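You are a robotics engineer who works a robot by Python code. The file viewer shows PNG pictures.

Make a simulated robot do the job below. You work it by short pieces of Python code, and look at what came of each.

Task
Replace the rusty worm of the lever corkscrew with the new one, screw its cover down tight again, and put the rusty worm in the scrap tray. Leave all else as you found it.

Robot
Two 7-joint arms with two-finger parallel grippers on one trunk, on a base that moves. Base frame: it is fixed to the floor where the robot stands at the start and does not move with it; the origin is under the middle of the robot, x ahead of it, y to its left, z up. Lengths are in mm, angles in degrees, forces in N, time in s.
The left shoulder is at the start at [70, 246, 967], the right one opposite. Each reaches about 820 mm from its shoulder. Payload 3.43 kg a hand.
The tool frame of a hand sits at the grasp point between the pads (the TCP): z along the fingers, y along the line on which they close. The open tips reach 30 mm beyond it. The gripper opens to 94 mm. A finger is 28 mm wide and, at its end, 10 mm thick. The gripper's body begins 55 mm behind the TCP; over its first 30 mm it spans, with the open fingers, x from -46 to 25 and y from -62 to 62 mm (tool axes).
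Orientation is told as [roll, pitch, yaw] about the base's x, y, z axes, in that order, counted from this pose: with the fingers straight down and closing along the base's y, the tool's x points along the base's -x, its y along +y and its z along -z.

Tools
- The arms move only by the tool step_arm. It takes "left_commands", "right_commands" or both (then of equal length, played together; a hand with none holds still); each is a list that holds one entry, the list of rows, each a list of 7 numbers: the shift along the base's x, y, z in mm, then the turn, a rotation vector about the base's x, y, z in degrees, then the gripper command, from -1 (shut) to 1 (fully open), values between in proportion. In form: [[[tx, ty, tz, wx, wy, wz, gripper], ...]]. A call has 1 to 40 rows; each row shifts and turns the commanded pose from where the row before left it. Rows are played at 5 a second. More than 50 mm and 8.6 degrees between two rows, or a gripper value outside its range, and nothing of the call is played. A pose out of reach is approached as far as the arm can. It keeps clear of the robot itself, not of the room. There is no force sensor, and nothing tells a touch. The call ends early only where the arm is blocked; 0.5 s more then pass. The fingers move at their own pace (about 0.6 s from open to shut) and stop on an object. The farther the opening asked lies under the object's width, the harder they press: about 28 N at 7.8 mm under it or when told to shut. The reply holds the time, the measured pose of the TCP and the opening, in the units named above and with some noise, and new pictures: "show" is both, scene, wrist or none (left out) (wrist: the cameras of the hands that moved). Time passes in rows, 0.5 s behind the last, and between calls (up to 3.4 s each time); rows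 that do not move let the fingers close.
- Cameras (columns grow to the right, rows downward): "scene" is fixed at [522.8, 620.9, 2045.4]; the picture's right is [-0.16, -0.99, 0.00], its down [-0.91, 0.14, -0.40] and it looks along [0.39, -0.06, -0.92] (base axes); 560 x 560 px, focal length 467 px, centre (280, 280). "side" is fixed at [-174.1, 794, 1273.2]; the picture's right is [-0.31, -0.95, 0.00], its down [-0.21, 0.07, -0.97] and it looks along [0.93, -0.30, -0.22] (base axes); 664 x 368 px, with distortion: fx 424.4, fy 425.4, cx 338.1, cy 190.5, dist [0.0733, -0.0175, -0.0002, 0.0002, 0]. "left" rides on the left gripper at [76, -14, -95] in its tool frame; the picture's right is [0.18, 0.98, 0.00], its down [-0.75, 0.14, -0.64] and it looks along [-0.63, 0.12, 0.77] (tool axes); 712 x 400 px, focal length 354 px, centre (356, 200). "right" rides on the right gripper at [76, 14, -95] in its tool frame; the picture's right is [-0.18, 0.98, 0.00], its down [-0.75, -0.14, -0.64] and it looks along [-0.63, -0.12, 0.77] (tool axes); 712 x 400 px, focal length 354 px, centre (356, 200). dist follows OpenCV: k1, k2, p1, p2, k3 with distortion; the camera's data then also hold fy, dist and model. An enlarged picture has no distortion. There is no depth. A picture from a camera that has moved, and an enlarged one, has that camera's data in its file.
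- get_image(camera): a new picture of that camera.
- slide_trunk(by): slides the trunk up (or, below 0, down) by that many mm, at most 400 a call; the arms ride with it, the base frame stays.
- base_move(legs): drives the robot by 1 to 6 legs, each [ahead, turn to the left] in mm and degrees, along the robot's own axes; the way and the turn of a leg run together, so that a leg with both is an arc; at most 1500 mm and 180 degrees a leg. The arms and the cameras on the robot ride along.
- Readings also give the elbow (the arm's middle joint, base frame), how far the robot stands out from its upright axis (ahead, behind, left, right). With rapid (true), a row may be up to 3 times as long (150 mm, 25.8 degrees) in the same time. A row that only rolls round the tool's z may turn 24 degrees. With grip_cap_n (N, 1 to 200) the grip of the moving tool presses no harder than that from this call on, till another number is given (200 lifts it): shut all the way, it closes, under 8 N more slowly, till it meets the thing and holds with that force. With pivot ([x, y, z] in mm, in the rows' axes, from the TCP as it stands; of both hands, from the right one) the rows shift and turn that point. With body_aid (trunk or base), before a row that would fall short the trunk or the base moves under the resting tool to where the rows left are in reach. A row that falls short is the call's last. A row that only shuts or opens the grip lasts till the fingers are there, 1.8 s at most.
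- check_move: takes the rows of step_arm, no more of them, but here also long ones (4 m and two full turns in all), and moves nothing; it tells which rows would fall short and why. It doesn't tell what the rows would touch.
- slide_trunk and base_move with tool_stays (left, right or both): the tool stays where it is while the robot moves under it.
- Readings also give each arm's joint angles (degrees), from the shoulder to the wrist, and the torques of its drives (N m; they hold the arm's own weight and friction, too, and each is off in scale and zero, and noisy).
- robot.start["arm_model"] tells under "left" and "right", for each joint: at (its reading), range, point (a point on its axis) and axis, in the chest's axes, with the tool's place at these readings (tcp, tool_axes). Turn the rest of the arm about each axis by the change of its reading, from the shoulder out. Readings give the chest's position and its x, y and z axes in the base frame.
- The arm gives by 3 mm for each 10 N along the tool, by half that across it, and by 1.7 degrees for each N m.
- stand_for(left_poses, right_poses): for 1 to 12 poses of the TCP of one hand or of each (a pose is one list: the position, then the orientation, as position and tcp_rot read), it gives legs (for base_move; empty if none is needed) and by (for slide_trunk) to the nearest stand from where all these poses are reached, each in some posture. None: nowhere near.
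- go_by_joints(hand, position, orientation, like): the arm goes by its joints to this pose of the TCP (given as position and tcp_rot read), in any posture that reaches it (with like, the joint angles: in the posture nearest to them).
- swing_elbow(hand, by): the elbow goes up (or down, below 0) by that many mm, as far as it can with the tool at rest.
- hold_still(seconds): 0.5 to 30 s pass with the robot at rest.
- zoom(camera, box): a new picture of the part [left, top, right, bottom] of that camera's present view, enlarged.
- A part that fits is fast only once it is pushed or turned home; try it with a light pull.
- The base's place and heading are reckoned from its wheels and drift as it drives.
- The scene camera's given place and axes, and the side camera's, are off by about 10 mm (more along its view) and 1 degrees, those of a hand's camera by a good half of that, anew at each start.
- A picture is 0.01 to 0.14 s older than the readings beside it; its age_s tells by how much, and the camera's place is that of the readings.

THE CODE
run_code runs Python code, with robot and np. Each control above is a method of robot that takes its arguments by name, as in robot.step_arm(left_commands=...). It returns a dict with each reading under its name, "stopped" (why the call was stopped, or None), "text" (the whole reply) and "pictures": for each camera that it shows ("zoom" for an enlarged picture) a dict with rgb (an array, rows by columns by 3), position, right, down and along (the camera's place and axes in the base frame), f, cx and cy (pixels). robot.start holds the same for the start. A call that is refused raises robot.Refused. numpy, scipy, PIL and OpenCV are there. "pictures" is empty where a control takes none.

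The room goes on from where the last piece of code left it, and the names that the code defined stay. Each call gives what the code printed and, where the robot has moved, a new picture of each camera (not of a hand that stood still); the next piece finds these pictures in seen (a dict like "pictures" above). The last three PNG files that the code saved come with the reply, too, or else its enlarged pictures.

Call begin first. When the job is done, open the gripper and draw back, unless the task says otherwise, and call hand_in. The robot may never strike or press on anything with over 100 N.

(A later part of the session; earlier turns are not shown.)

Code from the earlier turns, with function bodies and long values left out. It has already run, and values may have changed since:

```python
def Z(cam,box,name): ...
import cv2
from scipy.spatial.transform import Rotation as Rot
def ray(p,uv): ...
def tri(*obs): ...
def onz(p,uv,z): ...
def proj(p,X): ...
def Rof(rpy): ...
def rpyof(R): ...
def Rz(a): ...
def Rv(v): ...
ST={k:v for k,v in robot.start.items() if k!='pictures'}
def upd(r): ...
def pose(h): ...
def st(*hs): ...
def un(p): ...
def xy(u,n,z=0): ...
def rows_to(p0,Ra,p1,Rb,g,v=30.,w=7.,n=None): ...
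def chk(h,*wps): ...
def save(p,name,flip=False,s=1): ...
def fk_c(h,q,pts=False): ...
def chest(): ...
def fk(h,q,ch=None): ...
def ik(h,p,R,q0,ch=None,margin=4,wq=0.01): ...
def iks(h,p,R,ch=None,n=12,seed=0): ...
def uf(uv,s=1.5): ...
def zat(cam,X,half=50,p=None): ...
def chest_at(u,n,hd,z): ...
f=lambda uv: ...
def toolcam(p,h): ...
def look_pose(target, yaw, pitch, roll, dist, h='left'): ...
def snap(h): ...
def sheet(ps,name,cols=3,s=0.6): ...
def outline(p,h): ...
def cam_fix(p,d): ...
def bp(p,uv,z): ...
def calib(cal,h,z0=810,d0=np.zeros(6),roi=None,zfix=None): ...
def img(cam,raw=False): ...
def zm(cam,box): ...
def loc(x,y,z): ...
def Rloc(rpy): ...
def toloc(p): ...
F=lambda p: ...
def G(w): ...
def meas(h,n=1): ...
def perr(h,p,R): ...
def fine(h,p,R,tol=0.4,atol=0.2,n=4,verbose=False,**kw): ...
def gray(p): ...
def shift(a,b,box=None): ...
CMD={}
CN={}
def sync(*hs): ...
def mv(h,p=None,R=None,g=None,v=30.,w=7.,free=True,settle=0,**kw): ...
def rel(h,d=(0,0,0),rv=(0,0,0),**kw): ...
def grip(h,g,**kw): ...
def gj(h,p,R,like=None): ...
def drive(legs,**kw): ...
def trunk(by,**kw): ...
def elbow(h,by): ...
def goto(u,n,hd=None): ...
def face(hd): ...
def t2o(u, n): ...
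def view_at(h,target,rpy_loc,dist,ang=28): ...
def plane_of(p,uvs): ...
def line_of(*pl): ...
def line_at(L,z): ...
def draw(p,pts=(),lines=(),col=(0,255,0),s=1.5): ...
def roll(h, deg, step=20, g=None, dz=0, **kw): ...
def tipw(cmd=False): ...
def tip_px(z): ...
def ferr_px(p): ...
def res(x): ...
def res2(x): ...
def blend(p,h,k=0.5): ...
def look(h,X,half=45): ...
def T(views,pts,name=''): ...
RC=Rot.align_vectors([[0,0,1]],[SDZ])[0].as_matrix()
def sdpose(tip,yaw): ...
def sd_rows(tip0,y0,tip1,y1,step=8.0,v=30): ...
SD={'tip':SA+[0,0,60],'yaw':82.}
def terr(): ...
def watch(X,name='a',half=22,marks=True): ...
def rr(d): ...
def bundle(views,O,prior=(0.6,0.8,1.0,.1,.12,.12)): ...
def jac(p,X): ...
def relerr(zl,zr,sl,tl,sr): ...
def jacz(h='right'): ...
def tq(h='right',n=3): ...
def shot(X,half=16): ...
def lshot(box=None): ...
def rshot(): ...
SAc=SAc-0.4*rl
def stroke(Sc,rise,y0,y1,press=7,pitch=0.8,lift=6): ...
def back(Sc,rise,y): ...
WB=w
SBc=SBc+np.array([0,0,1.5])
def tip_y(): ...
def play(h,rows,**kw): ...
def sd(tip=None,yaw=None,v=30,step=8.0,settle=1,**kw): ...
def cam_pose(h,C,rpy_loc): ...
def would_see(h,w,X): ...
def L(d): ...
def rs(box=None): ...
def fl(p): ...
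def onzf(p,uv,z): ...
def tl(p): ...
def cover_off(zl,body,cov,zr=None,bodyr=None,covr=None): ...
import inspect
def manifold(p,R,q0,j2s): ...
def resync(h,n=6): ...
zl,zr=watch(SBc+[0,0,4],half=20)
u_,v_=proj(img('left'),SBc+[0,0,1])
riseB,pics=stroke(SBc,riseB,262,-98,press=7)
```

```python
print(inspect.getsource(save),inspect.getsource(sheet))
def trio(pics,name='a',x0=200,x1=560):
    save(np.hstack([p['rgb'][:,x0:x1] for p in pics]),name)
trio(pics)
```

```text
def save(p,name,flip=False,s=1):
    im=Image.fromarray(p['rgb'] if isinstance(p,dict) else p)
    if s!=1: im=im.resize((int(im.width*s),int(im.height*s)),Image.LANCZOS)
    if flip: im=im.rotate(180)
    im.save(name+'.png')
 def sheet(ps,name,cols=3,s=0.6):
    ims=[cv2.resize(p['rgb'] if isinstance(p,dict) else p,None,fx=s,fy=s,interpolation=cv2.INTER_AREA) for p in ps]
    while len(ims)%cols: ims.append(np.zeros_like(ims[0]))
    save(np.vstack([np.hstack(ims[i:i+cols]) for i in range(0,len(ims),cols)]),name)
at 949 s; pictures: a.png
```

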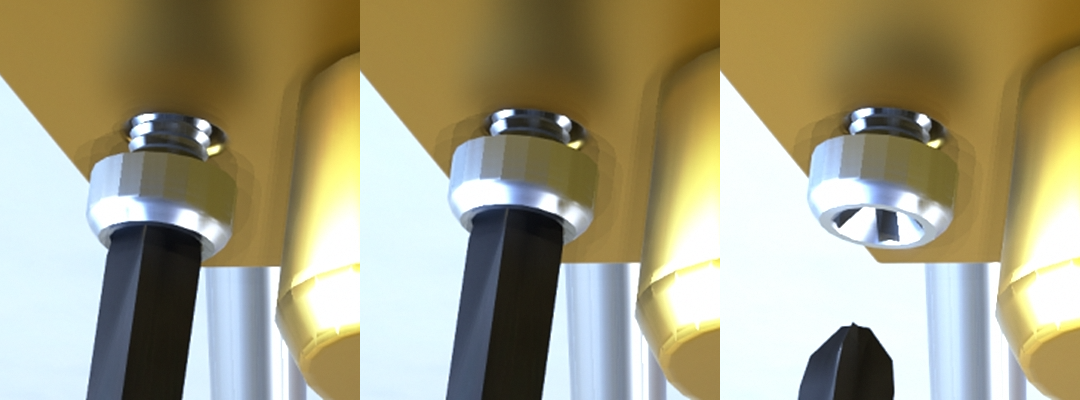

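```python
allp=[]
for i in range(2):
    back(SBc,riseB,262)
    riseB,pics=stroke(SBc,riseB,262,-98,press=7);allp.append(pics)
print(riseB)
save(np.vstack([np.hstack([p['rgb'][60:340,200:560] for p in pics]) for pics in allp]),'b')
```

```text
seat [ 1.2 -0.1  3.9] end [1.8 0.9 4.1] [ 7.9  -1.9   1.43 -2.66  0.31  0.19 -0.04] 29.9
seat [0.8 0.1 4.4] end [1.3 0.4 4. ] [ 7.76 -1.78  1.52 -3.01  0.07 -0.06 -0.11] 29.9
0.8999999999999999
at 1000 s; pictures: scene, side, b.png
```

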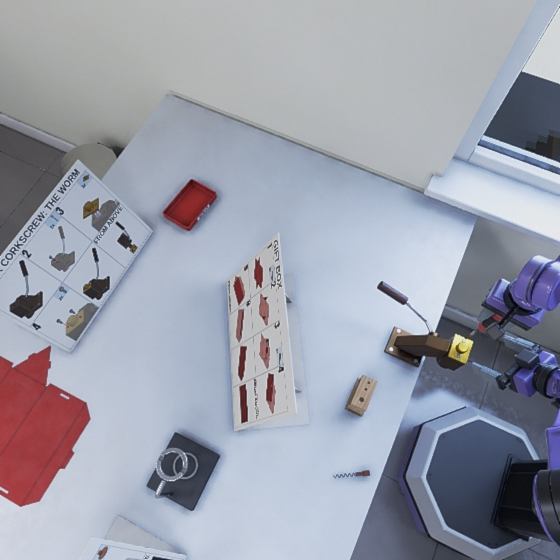

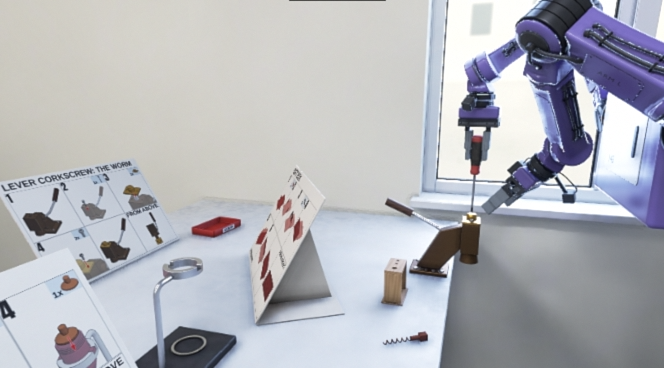

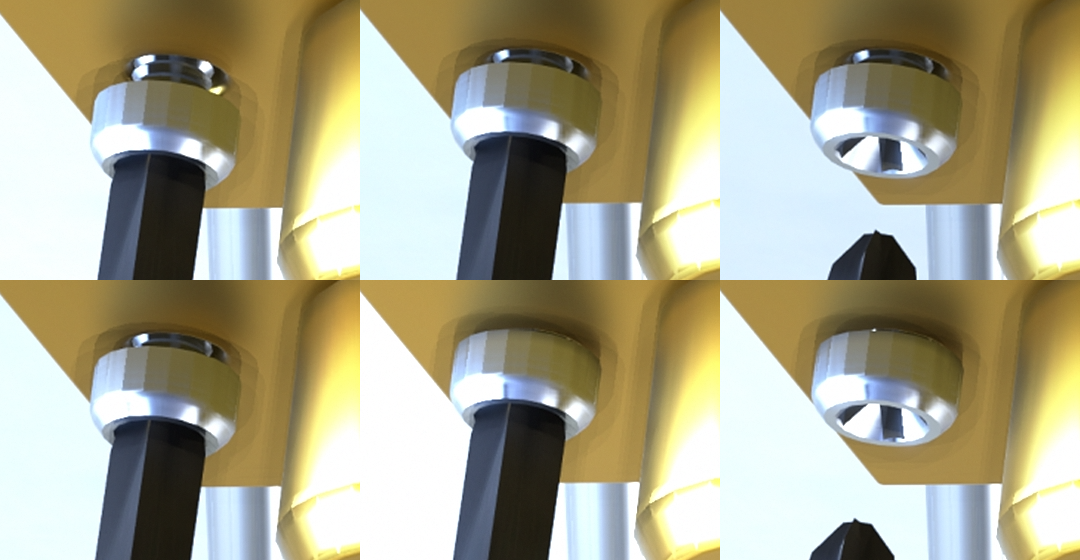

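```python
sd(SBc+[0,0,30],v=8)
WA=view_at('left',SAc+[0,0,3],[0,-50,-60],190,25)
print(toloc(WA[0]),toloc(WB[0]),toloc(CMD['left'][0]))
mv('left',*WA,v=15,w=4)
sd(SAc+[0,0,30],82,v=8,step=8.3)
sd(SAc+[0,0,15],262,step=8.3);print(terr(),ST['right_joint angles'])
sd(SAc+[0,0,8],262,v=3);print(terr())
zl,zr=watch(SAc+[0,0,4],half=20)
print(proj(zl,SD['tip']),proj(zl,SAc+[0,0,3.1]),proj(zr,tipw()),proj(zr,SAc+[0,0,3.1]))
```

```text
[ 350.4  -56.5 1009. ] [ 322.8 -132.5 1014.9] [ 322.9 -132.4 1015. ]
[ 1.31473207  1.17520825 -1.63450441] [88.8, 42.5, 111.9, 119.2, -25.4, -141.2, -129.2]
[2.05887572 0.10457749 0.56549559]
[348.94251499 288.83068319] [362.27914616 195.27232184] [374.71150249 270.08004603] [346.61033721 259.65234091]
at 1015 s; pictures: scene, right, left, side, a.png
```

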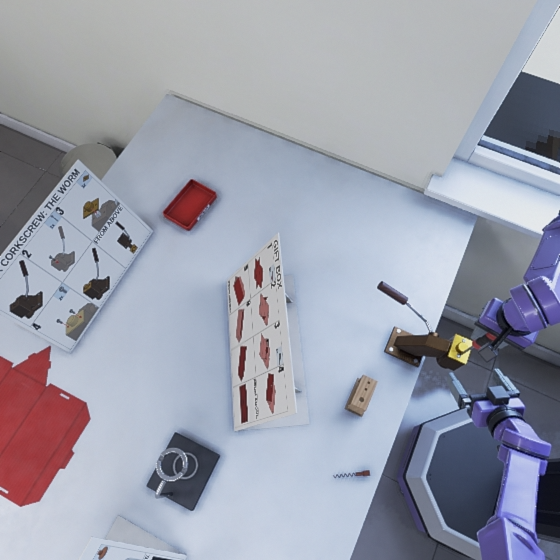

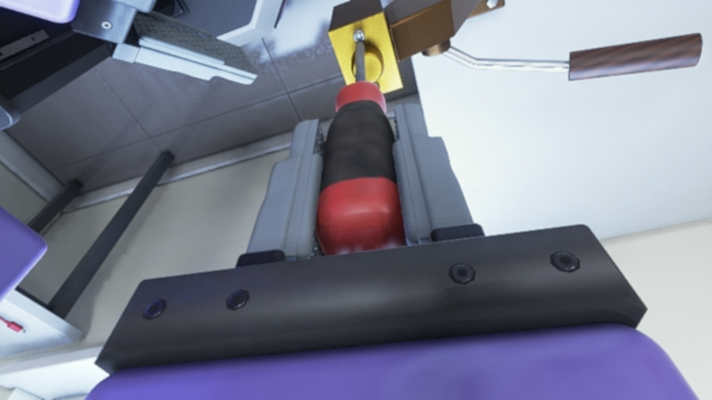

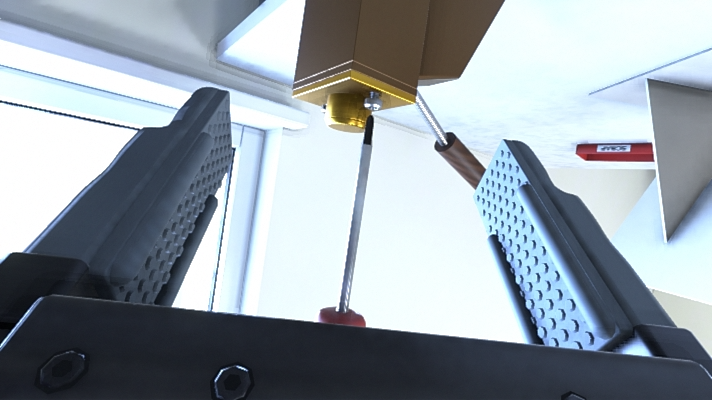

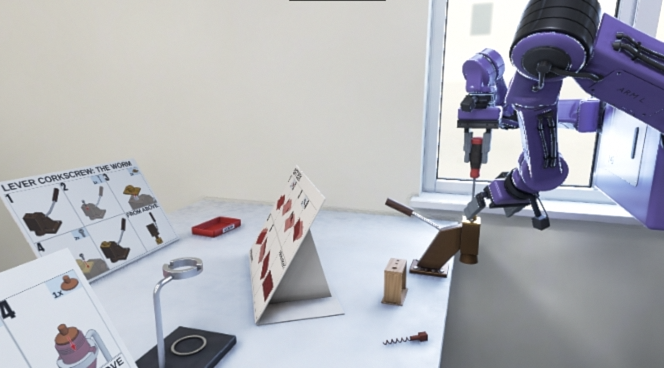

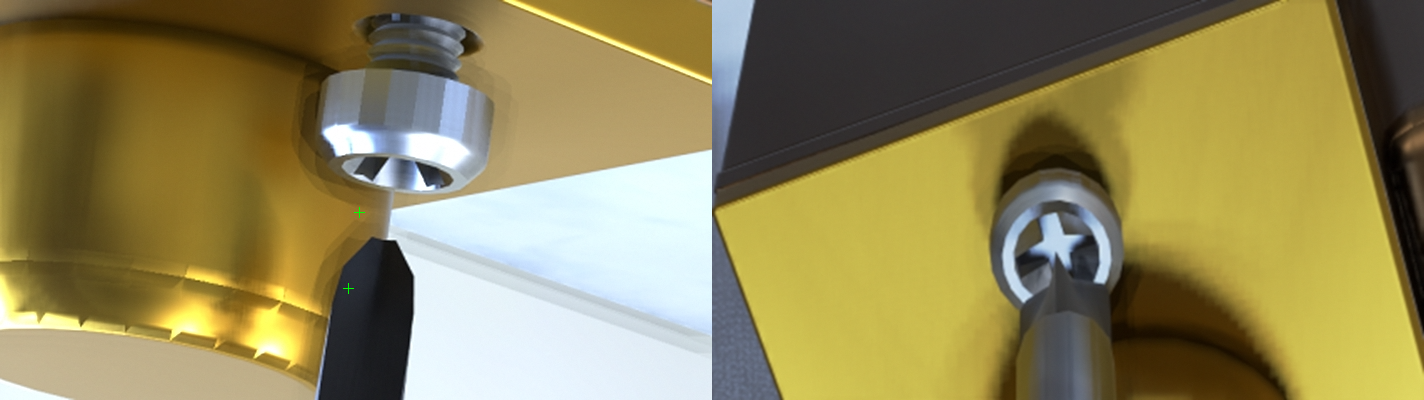

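```python
print(ST['stands out'],toloc(ST['right_elbow']))
SAc2=SAc+L([-0.5,0,1.0])
u_,v_=proj(img('left'),SAc2+[0,0,1]);LBOX=[u_-36,v_-25,u_+44,v_+20]
riseA=3.3
riseA,pics=stroke(SAc2,riseA,262,-98,press=7)
print(riseA,ST['right_joint angles'])
trio(pics,'c',180,540)
```

```text
[456.0, 272.0, 398.0, 494.0] [ 302.1 -420.6 1215.5]
seat [3.  1.4 4.3] end [3.2 1.1 3. ] [ 9.02 -0.9   1.44 -2.58  0.2   0.27 -0.05] 29.9
2.5 [158.3, 24.9, 38.8, 119.9, -16.5, -74.9, 171.0]
at 1031 s; pictures: scene, side, c.png
```

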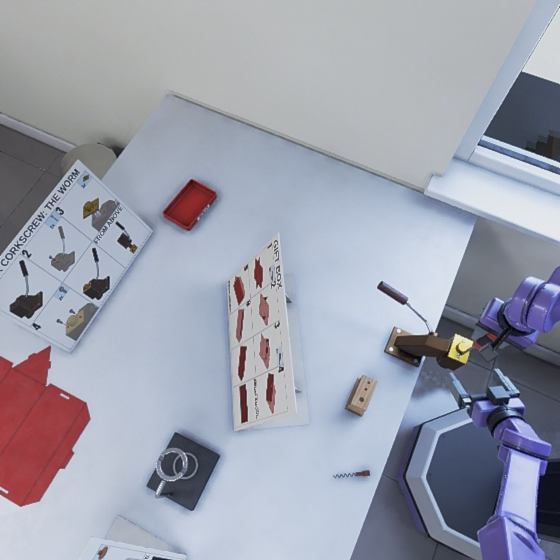

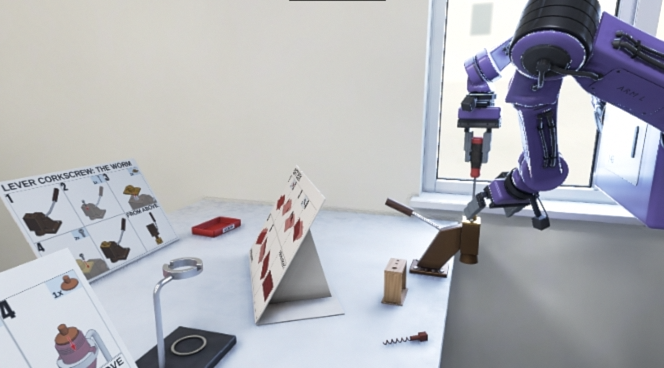

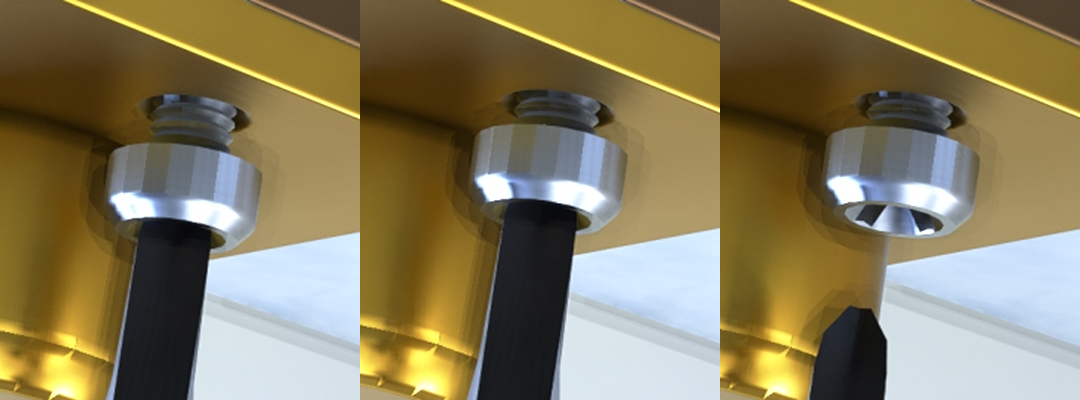

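```python
SAc2=SAc+L([0.1,0.7,0.7])
allp=[]
for i in range(2):
    back(SAc2,riseA,262)
    riseA,pics=stroke(SAc2,riseA,262,-98,press=7.5);allp.append(pics);print(ST['right_joint angles'])
print(riseA)
save(np.vstack([np.hstack([p['rgb'][60:340,180:540] for p in pics]) for pics in allp]),'b')
```

```text
seat [ 1.8 -0.   5.5] end [0.6 0.9 4.7] [ 8.73 -0.37  2.08 -2.75  0.07  0.24 -0.1 ] 29.9
[158.5, 24.5, 38.4, 120.0, -16.5, -74.1, 170.7]
seat [ 2.4 -0.1  5.4] end [0.4 0.5 5. ] [ 9.19 -0.5   1.32 -2.33  0.22 -0.05  0.  ] 29.9
[158.2, 24.9, 38.7, 120.1, -16.9, -74.5, 171.3]
0.8999999999999999
at 1085 s; pictures: scene, side, b.png
```

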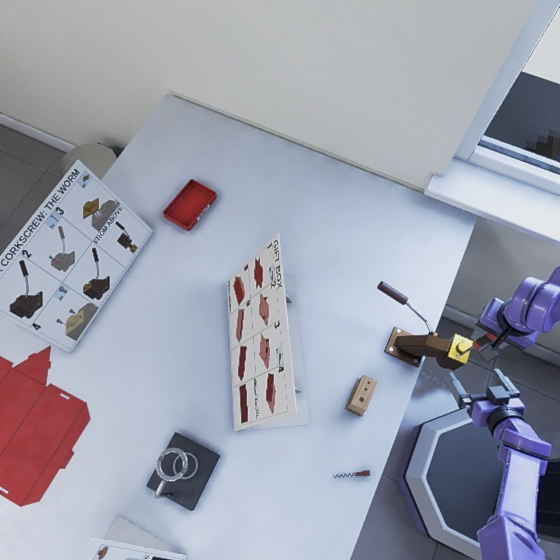

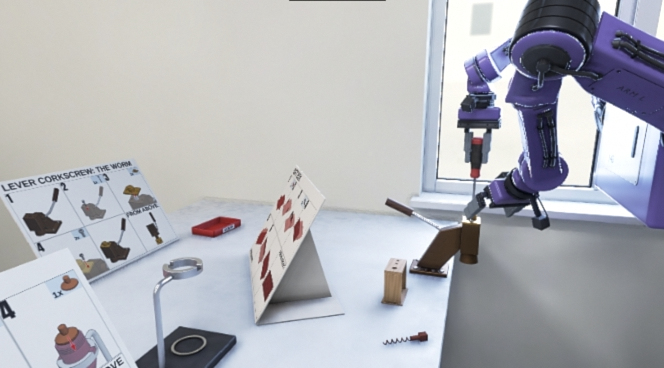

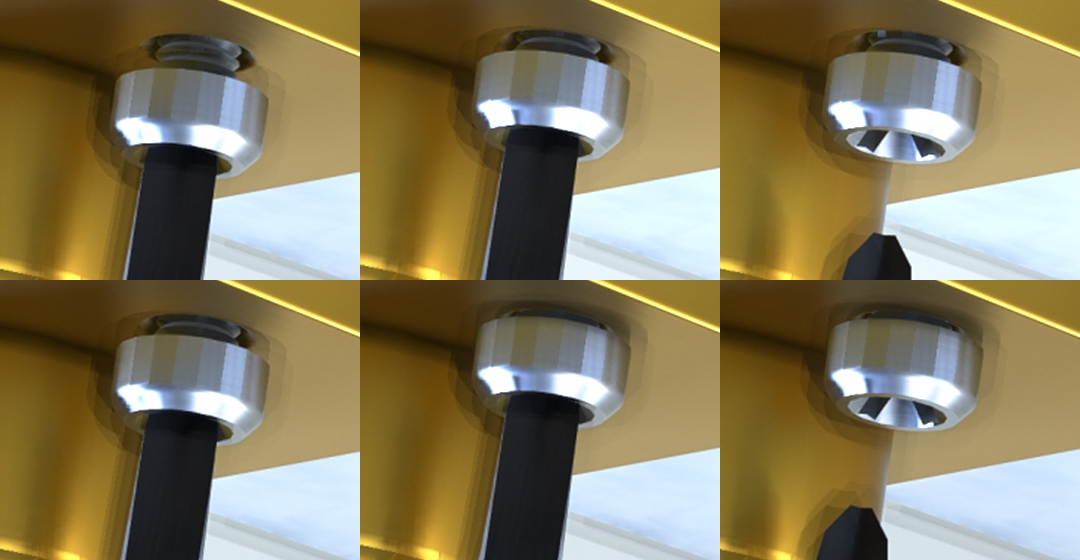

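```python
back(SAc2,riseA,262)
sd(SAc2+[0,0,riseA-2],262,v=2,settle=0);sd(SAc2+[0,0,riseA-9],v=2.5)
print('seat',terr().round(1),tq(n=2).round(2))
P=[]
def obs(tag):
    t=tq(n=3);a=lshot();b=zm('right',[340,26,379,48])
    yaw=rpyof(Rz(-50.8)@pose('right')[1]@RC.T)[2]
    print(tag,'yaw',round(yaw,1),'terr',terr().round(1),'tq',t.round(2),ST['right_opening'])
    return np.vstack([a['rgb'][60:300,200:520],cv2.resize(b['rgb'][100:400,156:556],(320,240))])
P.append(obs(262))
for y in (82,-8,-38,-68):
    sd(SAc2+[0,0,riseA-9+0.8*(y-262)/360],y,step=8.3 if y>-10 else 4)
    P.append(obs(y))
save(np.hstack(P[1:]),'c')
```

```text
seat [0.6 0.9 6.8] [10.64  1.11  2.16  0.09  0.21  0.21 -0.04]
262 yaw -98.1 terr [0.7 0.6 6.8] tq [10.13  0.58  1.88  0.17  0.17  0.16 -0.07] 29.8
82 yaw 82.0 terr [ 0.4 -0.4  6.9] tq [ 9.01 -1.54  1.97 -0.26  0.54 -0.02 -0.06] 29.9
-8 yaw -8.0 terr [ 0.2 -0.5  6.9] tq [ 8.59 -1.87  1.79 -0.73  0.4   0.39 -0.02] 29.9
-38 yaw -38.0 terr [-0.2 -0.8  6.8] tq [ 8.7  -2.07  1.74 -1.1   0.33  0.36 -0.04] 29.8
-68 yaw -68.1 terr [-0.2 -0.7  6.8] tq [ 7.94 -1.97  1.17 -1.21  0.28  0.03 -0.07] 29.8
at 1120 s; pictures: scene, right, side, c.png
```

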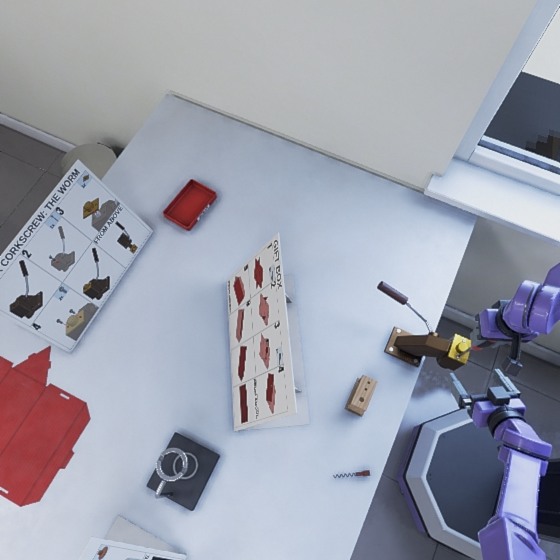

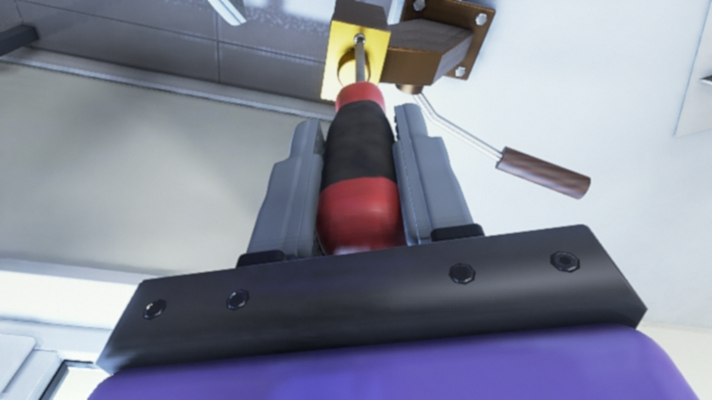

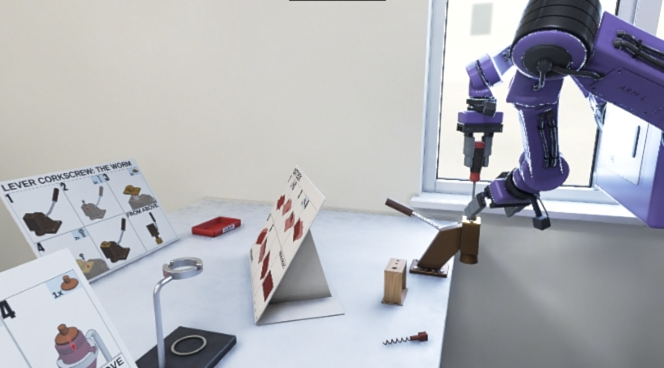

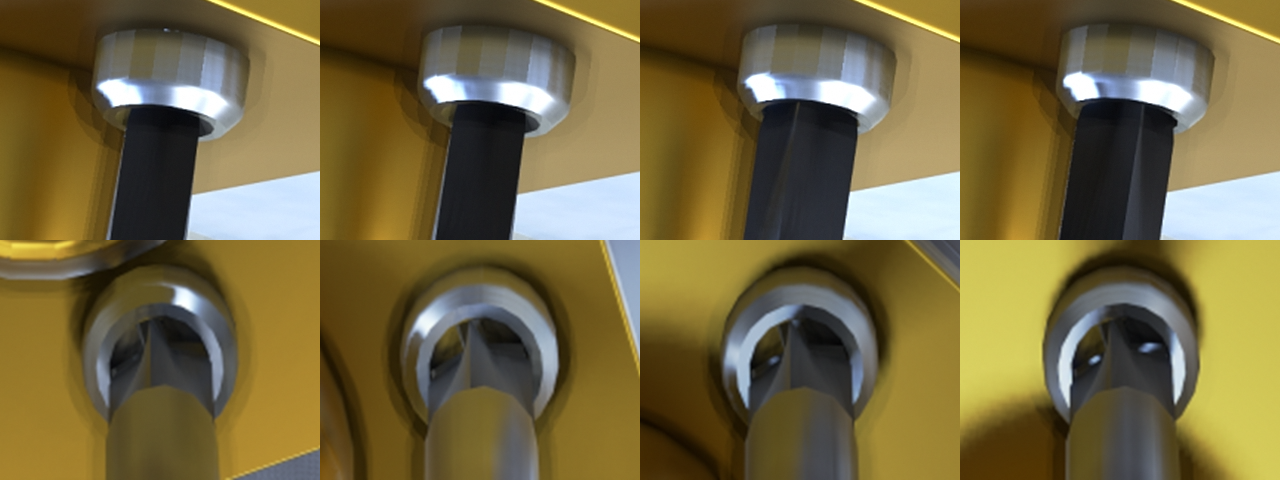

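```python
P=[]
for y in (-78,-88,-98):
    sd(SAc2+[0,0,riseA-9+0.8*(y-262)/360],y,step=3)
    P.append(obs(y))
save(np.hstack(P),'c')
```

```text
-78 yaw -77.9 terr [ 1.1 -0.4  6.2] tq [ 7.67 -1.45  1.56 -1.3   0.25  0.36 -0.03] 29.8
-88 yaw -87.8 terr [1.7 0.5 5.8] tq [ 7.49 -1.25  1.21 -1.6   0.34  0.33 -0.07] 29.8
-98 yaw -97.9 terr [-0.1  0.7  6.8] tq [ 7.72 -1.14  1.15 -2.04  0.13  0.37 -0.07] 29.8
at 1130 s; pictures: scene, right, side, c.png
```

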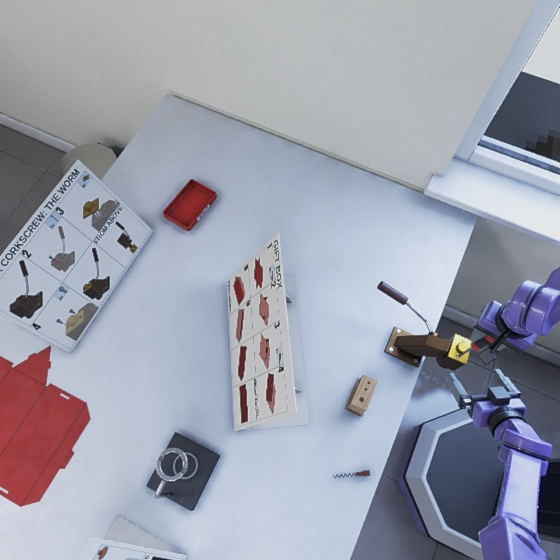

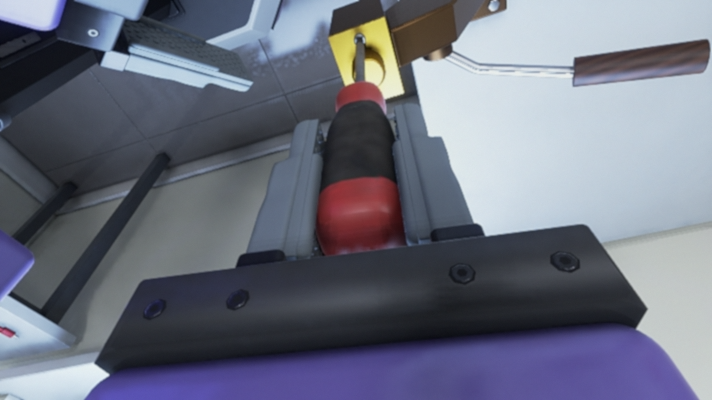

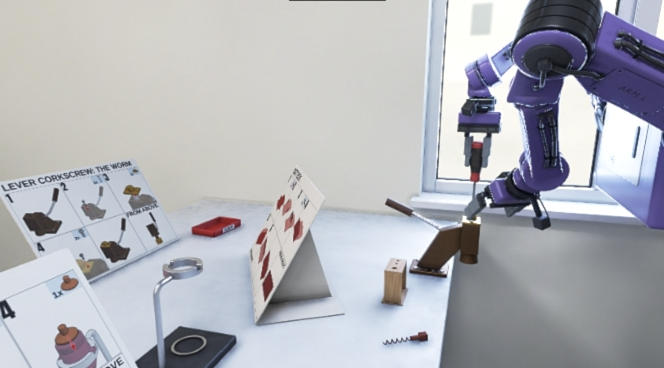

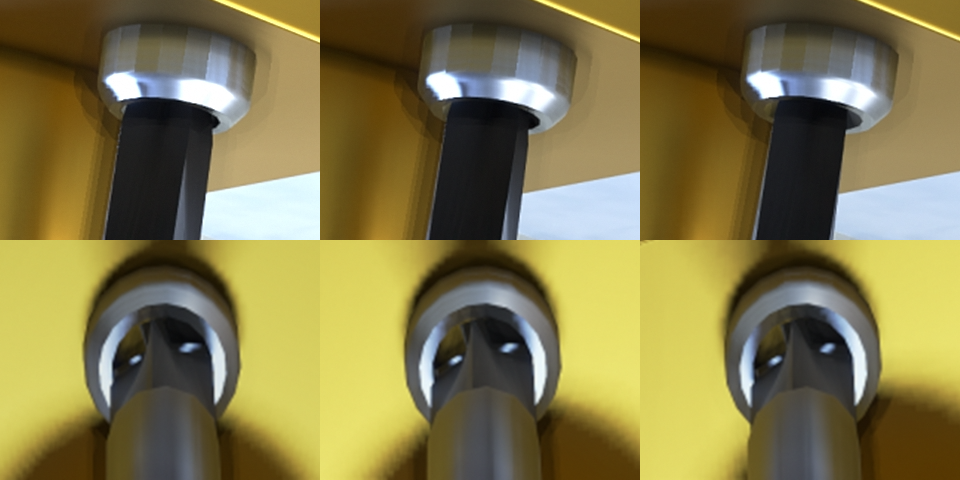

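```python
riseA=0.1
sd(SAc2+[0,0,riseA-2],v=2.5,settle=0);sd(SAc2+[0,0,riseA+6],v=3);pA=lshot()
back(SAc2,riseA,172)
sd(SAc2+[0,0,riseA-2],172,v=2,settle=0);sd(SAc2+[0,0,riseA-9],v=2.5)
P=[obs(172)]
for y in (157,142,127):
    sd(SAc2+[0,0,riseA-9],y,step=3)
    P.append(obs(y))
save(np.hstack(P),'c');save(pA,'a')
```

```text
172 yaw 171.7 terr [1.8 2.  7.2] tq [ 9.58 -0.58  2.04 -0.04  0.2  -0.01 -0.02] 29.8
157 yaw 157.0 terr [2.  2.1 7.2] tq [ 9.49 -0.79  1.89 -0.36  0.17 -0.01  0.01] 29.8
142 yaw 142.2 terr [1.9 2.  7.2] tq [ 9.56 -0.93  1.88  0.08  0.15  0.02  0.01] 29.8
127 yaw 126.9 terr [2.3 2.3 7.2] tq [ 9.39 -0.98  1.96  0.11  0.14  0.11 -0.04] 29.8
at 1155 s; pictures: scene, right, side, c.png, a.png
```

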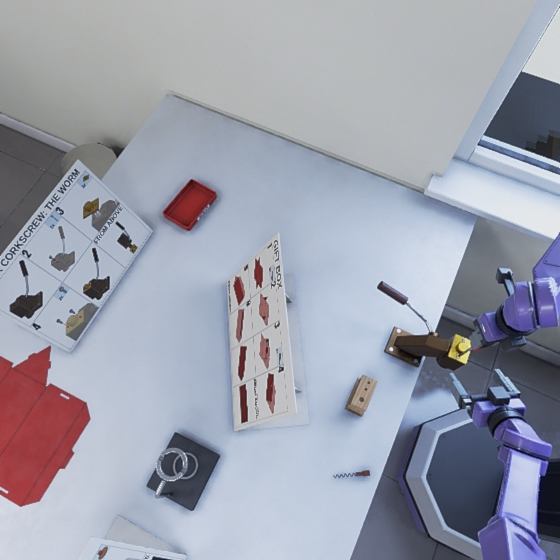

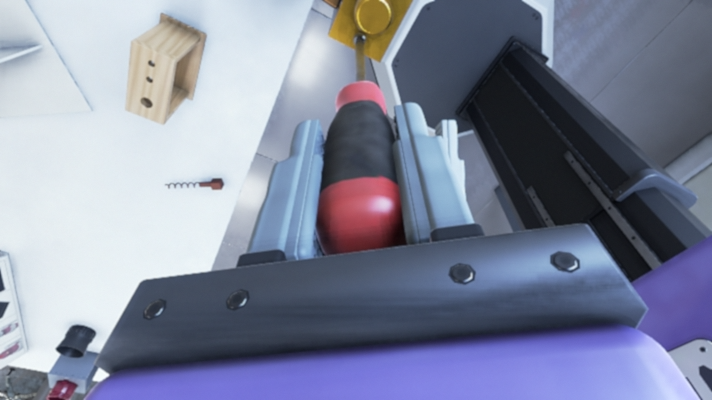

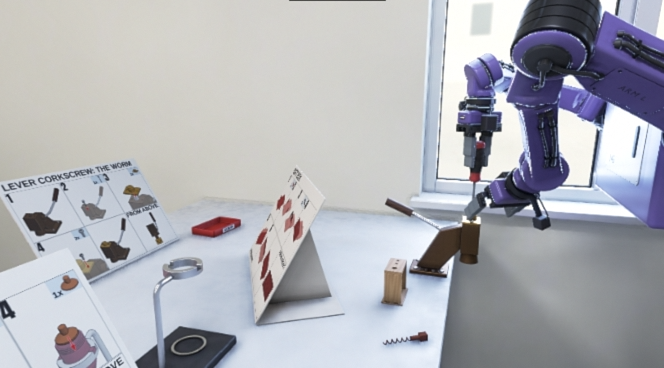

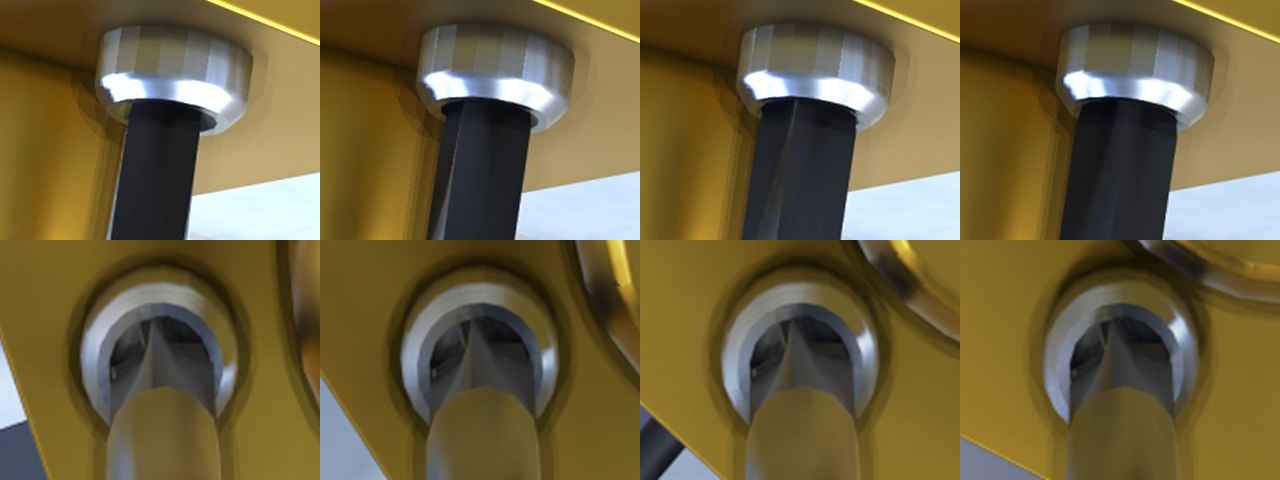

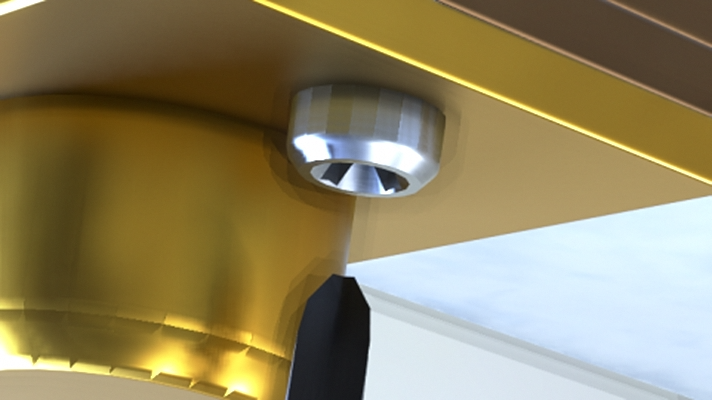

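```python
P=[]
for y in (112,97,82,67):
    sd(SAc2+[0,0,riseA-9],y,step=3)
    P.append(obs(y))
save(np.hstack(P),'c')
```

```text
112 yaw 111.9 terr [2.1 1.4 7.2] tq [ 9.15 -1.02  1.83 -0.48  0.28  0.02  0.02] 29.8
97 yaw 96.9 terr [1.2 1.5 7.3] tq [ 9.47 -1.34  1.77 -0.42  0.35 -0.04  0.01] 29.8
82 yaw 81.8 terr [1.1 1.3 7.3] tq [ 9.34 -1.8   1.83 -0.58  0.15  0.11  0.01] 29.8
67 yaw 66.9 terr [3.  0.3 7.4] tq [ 9.24 -1.82  1.76 -0.58  0.22  0.12  0.05] 29.8
at 1170 s; pictures: scene, right, side, c.png
```

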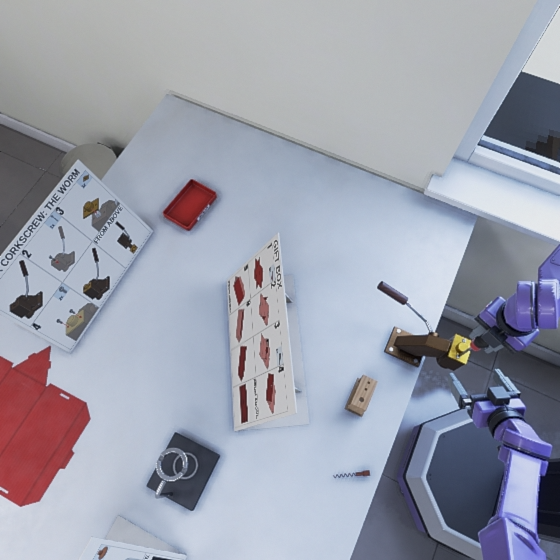

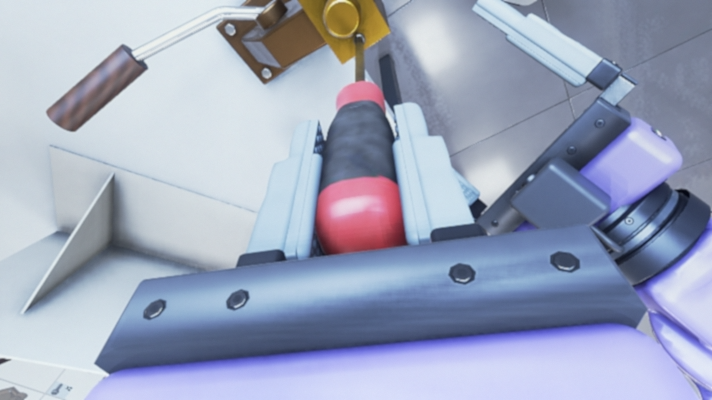

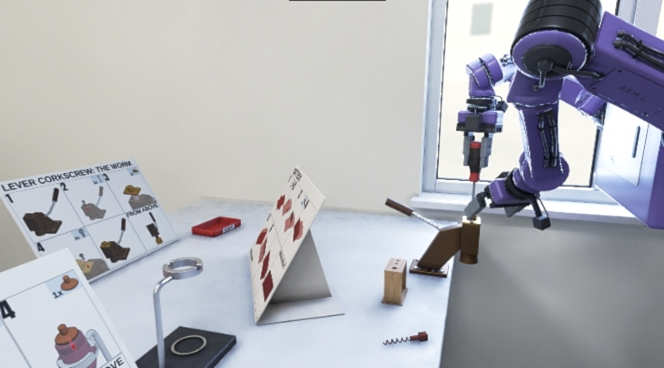

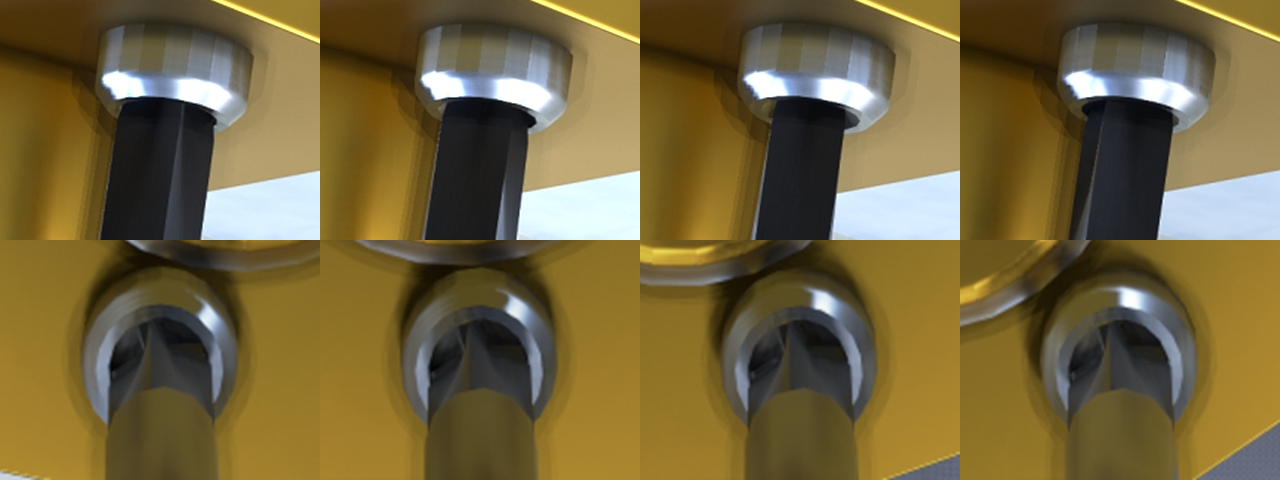

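```python
P=[]
for y in (52,37,22,7):
    sd(SAc2+[0,0,riseA-9],y,step=3)
    P.append(obs(y))
save(np.hstack(P),'c')
```

```text
52 yaw 52.0 terr [ 2.8 -0.   7.4] tq [ 9.09 -2.08  1.86 -0.63  0.35  0.3   0.06] 29.9
37 yaw 37.1 terr [ 2.1 -0.2  7.4] tq [ 8.77 -2.22  1.69 -0.58  0.36  0.05  0.09] 29.9
22 yaw 22.4 terr [2.4 0.3 7.3] tq [ 9.44 -1.75  2.1  -1.09  0.34  0.16  0.12] 29.9
7 yaw 7.2 terr [ 0.6 -0.4  7.2] tq [ 9.24 -2.23  2.11 -1.3   0.38  0.16  0.12] 29.9
at 1184 s; pictures: scene, right, side, c.png
```

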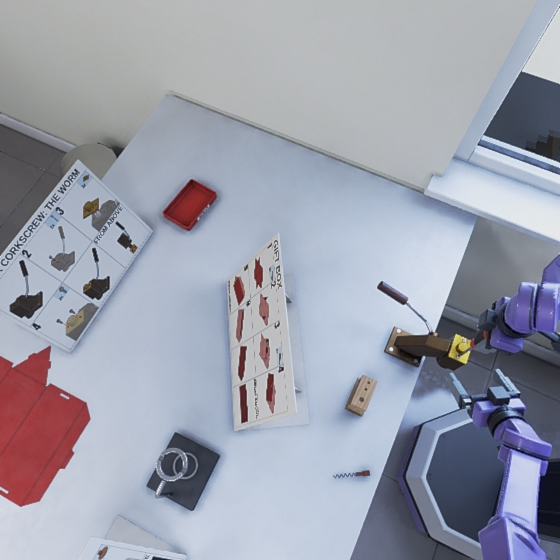

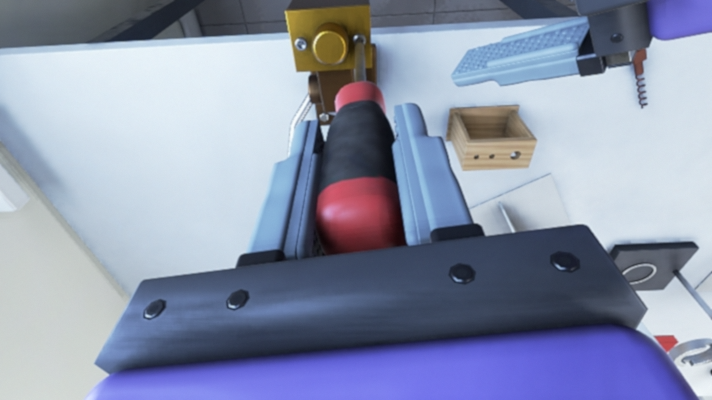

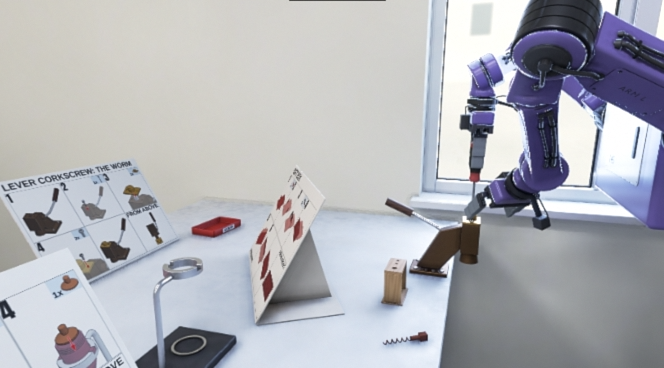

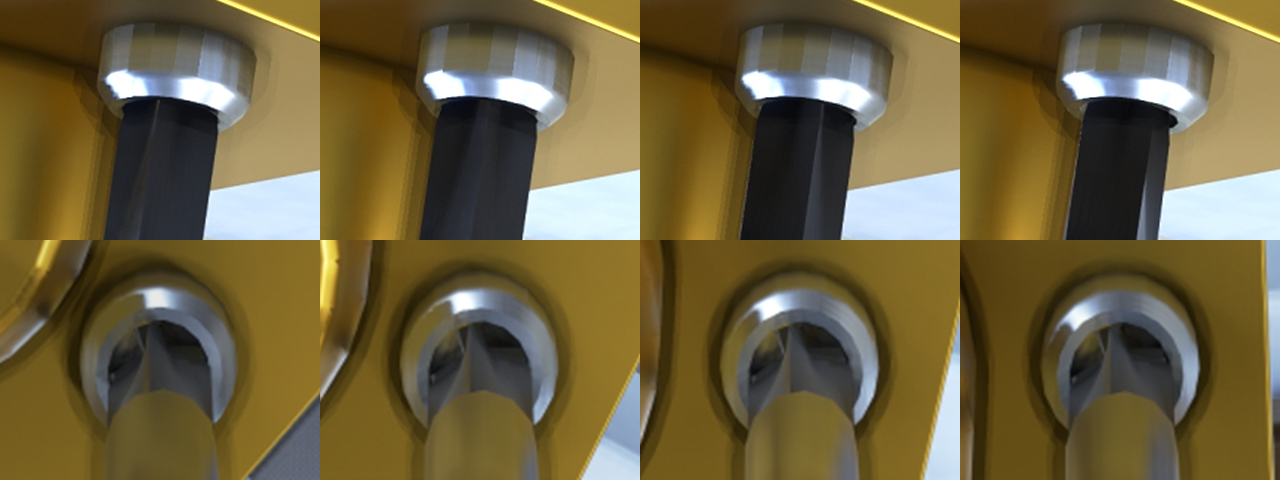

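```python
P=[]
for y in (-8,-23,-38,-53):
    sd(SAc2+[0,0,riseA-9],y,step=3)
    P.append(obs(y))
save(np.hstack(P),'c')
```

```text
-8 yaw -8.0 terr [1.2 1.5 7.3] tq [ 8.39 -1.98  1.36 -1.34  0.2   0.17  0.05] 29.9
-23 yaw -23.0 terr [1.8 0.8 6.1] tq [ 8.43 -2.25  1.49 -0.8   0.46  0.27  0.11] 29.9
-38 yaw -37.8 terr [ 0.3 -0.4  6.9] tq [ 9.02 -1.66  1.85 -2.07  0.28  0.41  0.15] 29.9
-53 yaw -53.0 terr [ 0.5 -0.3  6.9] tq [ 8.63 -1.95  1.66 -1.53  0.36  0.44  0.14] 29.9
at 1198 s; pictures: scene, right, side, c.png
```

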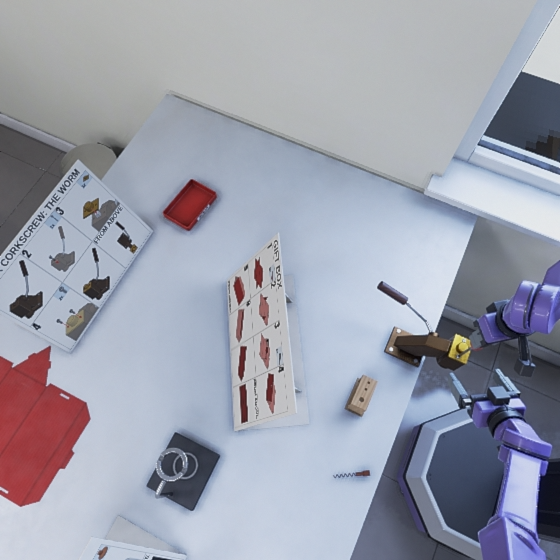

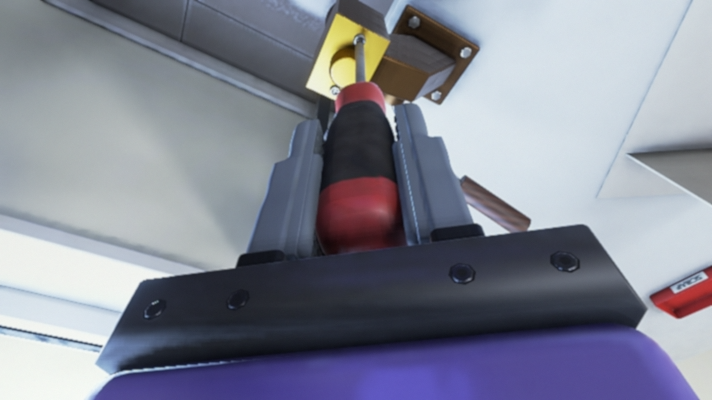

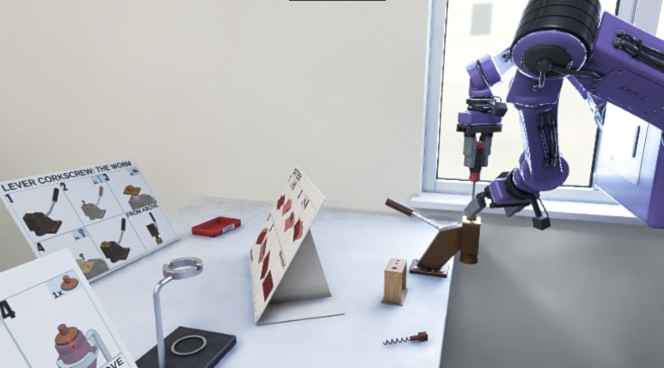

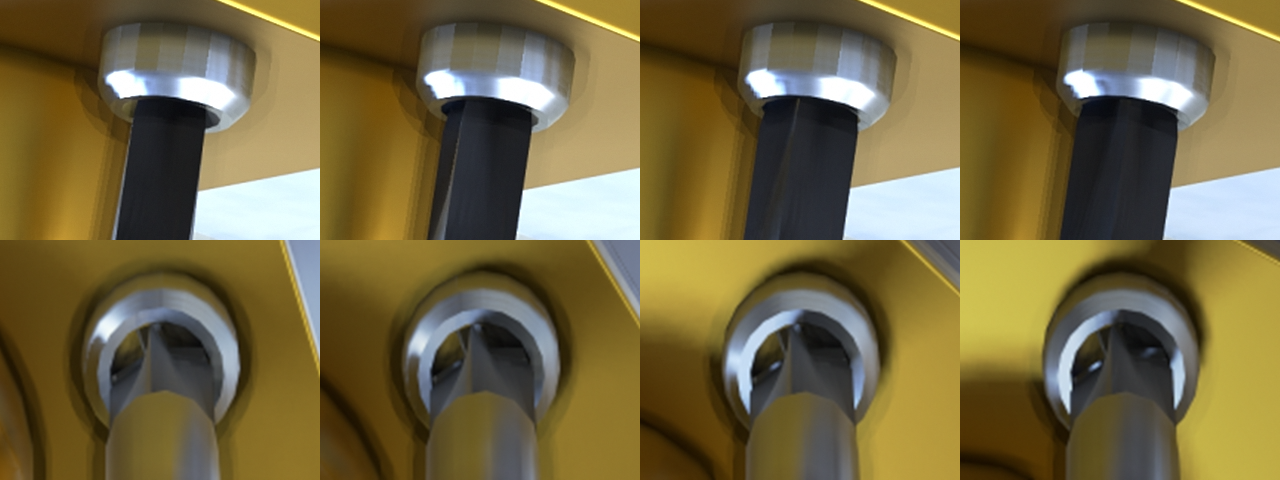

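```python
P=[]
for y in (-68,-83,-98):
    sd(SAc2+[0,0,riseA-9],y,step=3)
    P.append(obs(y));print(tq(n=8)[6].round(3))
save(np.hstack(P),'c')
import os,time
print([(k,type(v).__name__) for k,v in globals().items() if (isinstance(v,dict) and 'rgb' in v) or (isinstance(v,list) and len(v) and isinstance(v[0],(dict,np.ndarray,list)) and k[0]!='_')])
print(sorted(os.listdir('.')))
```

```text
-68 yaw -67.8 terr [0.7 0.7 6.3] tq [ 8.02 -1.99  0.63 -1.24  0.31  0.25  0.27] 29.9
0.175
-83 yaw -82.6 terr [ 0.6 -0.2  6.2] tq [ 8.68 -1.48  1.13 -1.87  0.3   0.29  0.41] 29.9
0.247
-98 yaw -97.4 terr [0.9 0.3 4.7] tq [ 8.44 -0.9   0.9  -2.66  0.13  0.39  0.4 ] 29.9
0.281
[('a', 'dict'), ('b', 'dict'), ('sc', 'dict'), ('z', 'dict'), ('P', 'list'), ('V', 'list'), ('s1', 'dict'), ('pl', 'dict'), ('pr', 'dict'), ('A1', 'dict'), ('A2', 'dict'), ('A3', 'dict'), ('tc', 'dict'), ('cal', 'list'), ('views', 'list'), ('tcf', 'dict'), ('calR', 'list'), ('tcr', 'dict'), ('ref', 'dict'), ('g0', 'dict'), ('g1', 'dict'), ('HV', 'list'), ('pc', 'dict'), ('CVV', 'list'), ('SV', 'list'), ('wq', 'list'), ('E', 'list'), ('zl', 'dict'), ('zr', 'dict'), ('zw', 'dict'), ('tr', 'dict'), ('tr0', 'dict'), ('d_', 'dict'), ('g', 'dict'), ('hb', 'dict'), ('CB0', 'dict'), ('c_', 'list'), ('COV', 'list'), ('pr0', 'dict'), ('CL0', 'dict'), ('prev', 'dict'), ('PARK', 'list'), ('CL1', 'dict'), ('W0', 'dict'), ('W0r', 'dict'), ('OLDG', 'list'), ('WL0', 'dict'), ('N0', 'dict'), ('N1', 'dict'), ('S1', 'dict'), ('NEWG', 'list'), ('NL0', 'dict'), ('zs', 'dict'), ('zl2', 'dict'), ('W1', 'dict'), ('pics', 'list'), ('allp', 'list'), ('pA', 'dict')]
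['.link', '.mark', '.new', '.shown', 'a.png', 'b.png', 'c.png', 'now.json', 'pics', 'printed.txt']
at 1221 s; pictures: scene, right, side, c.png
```

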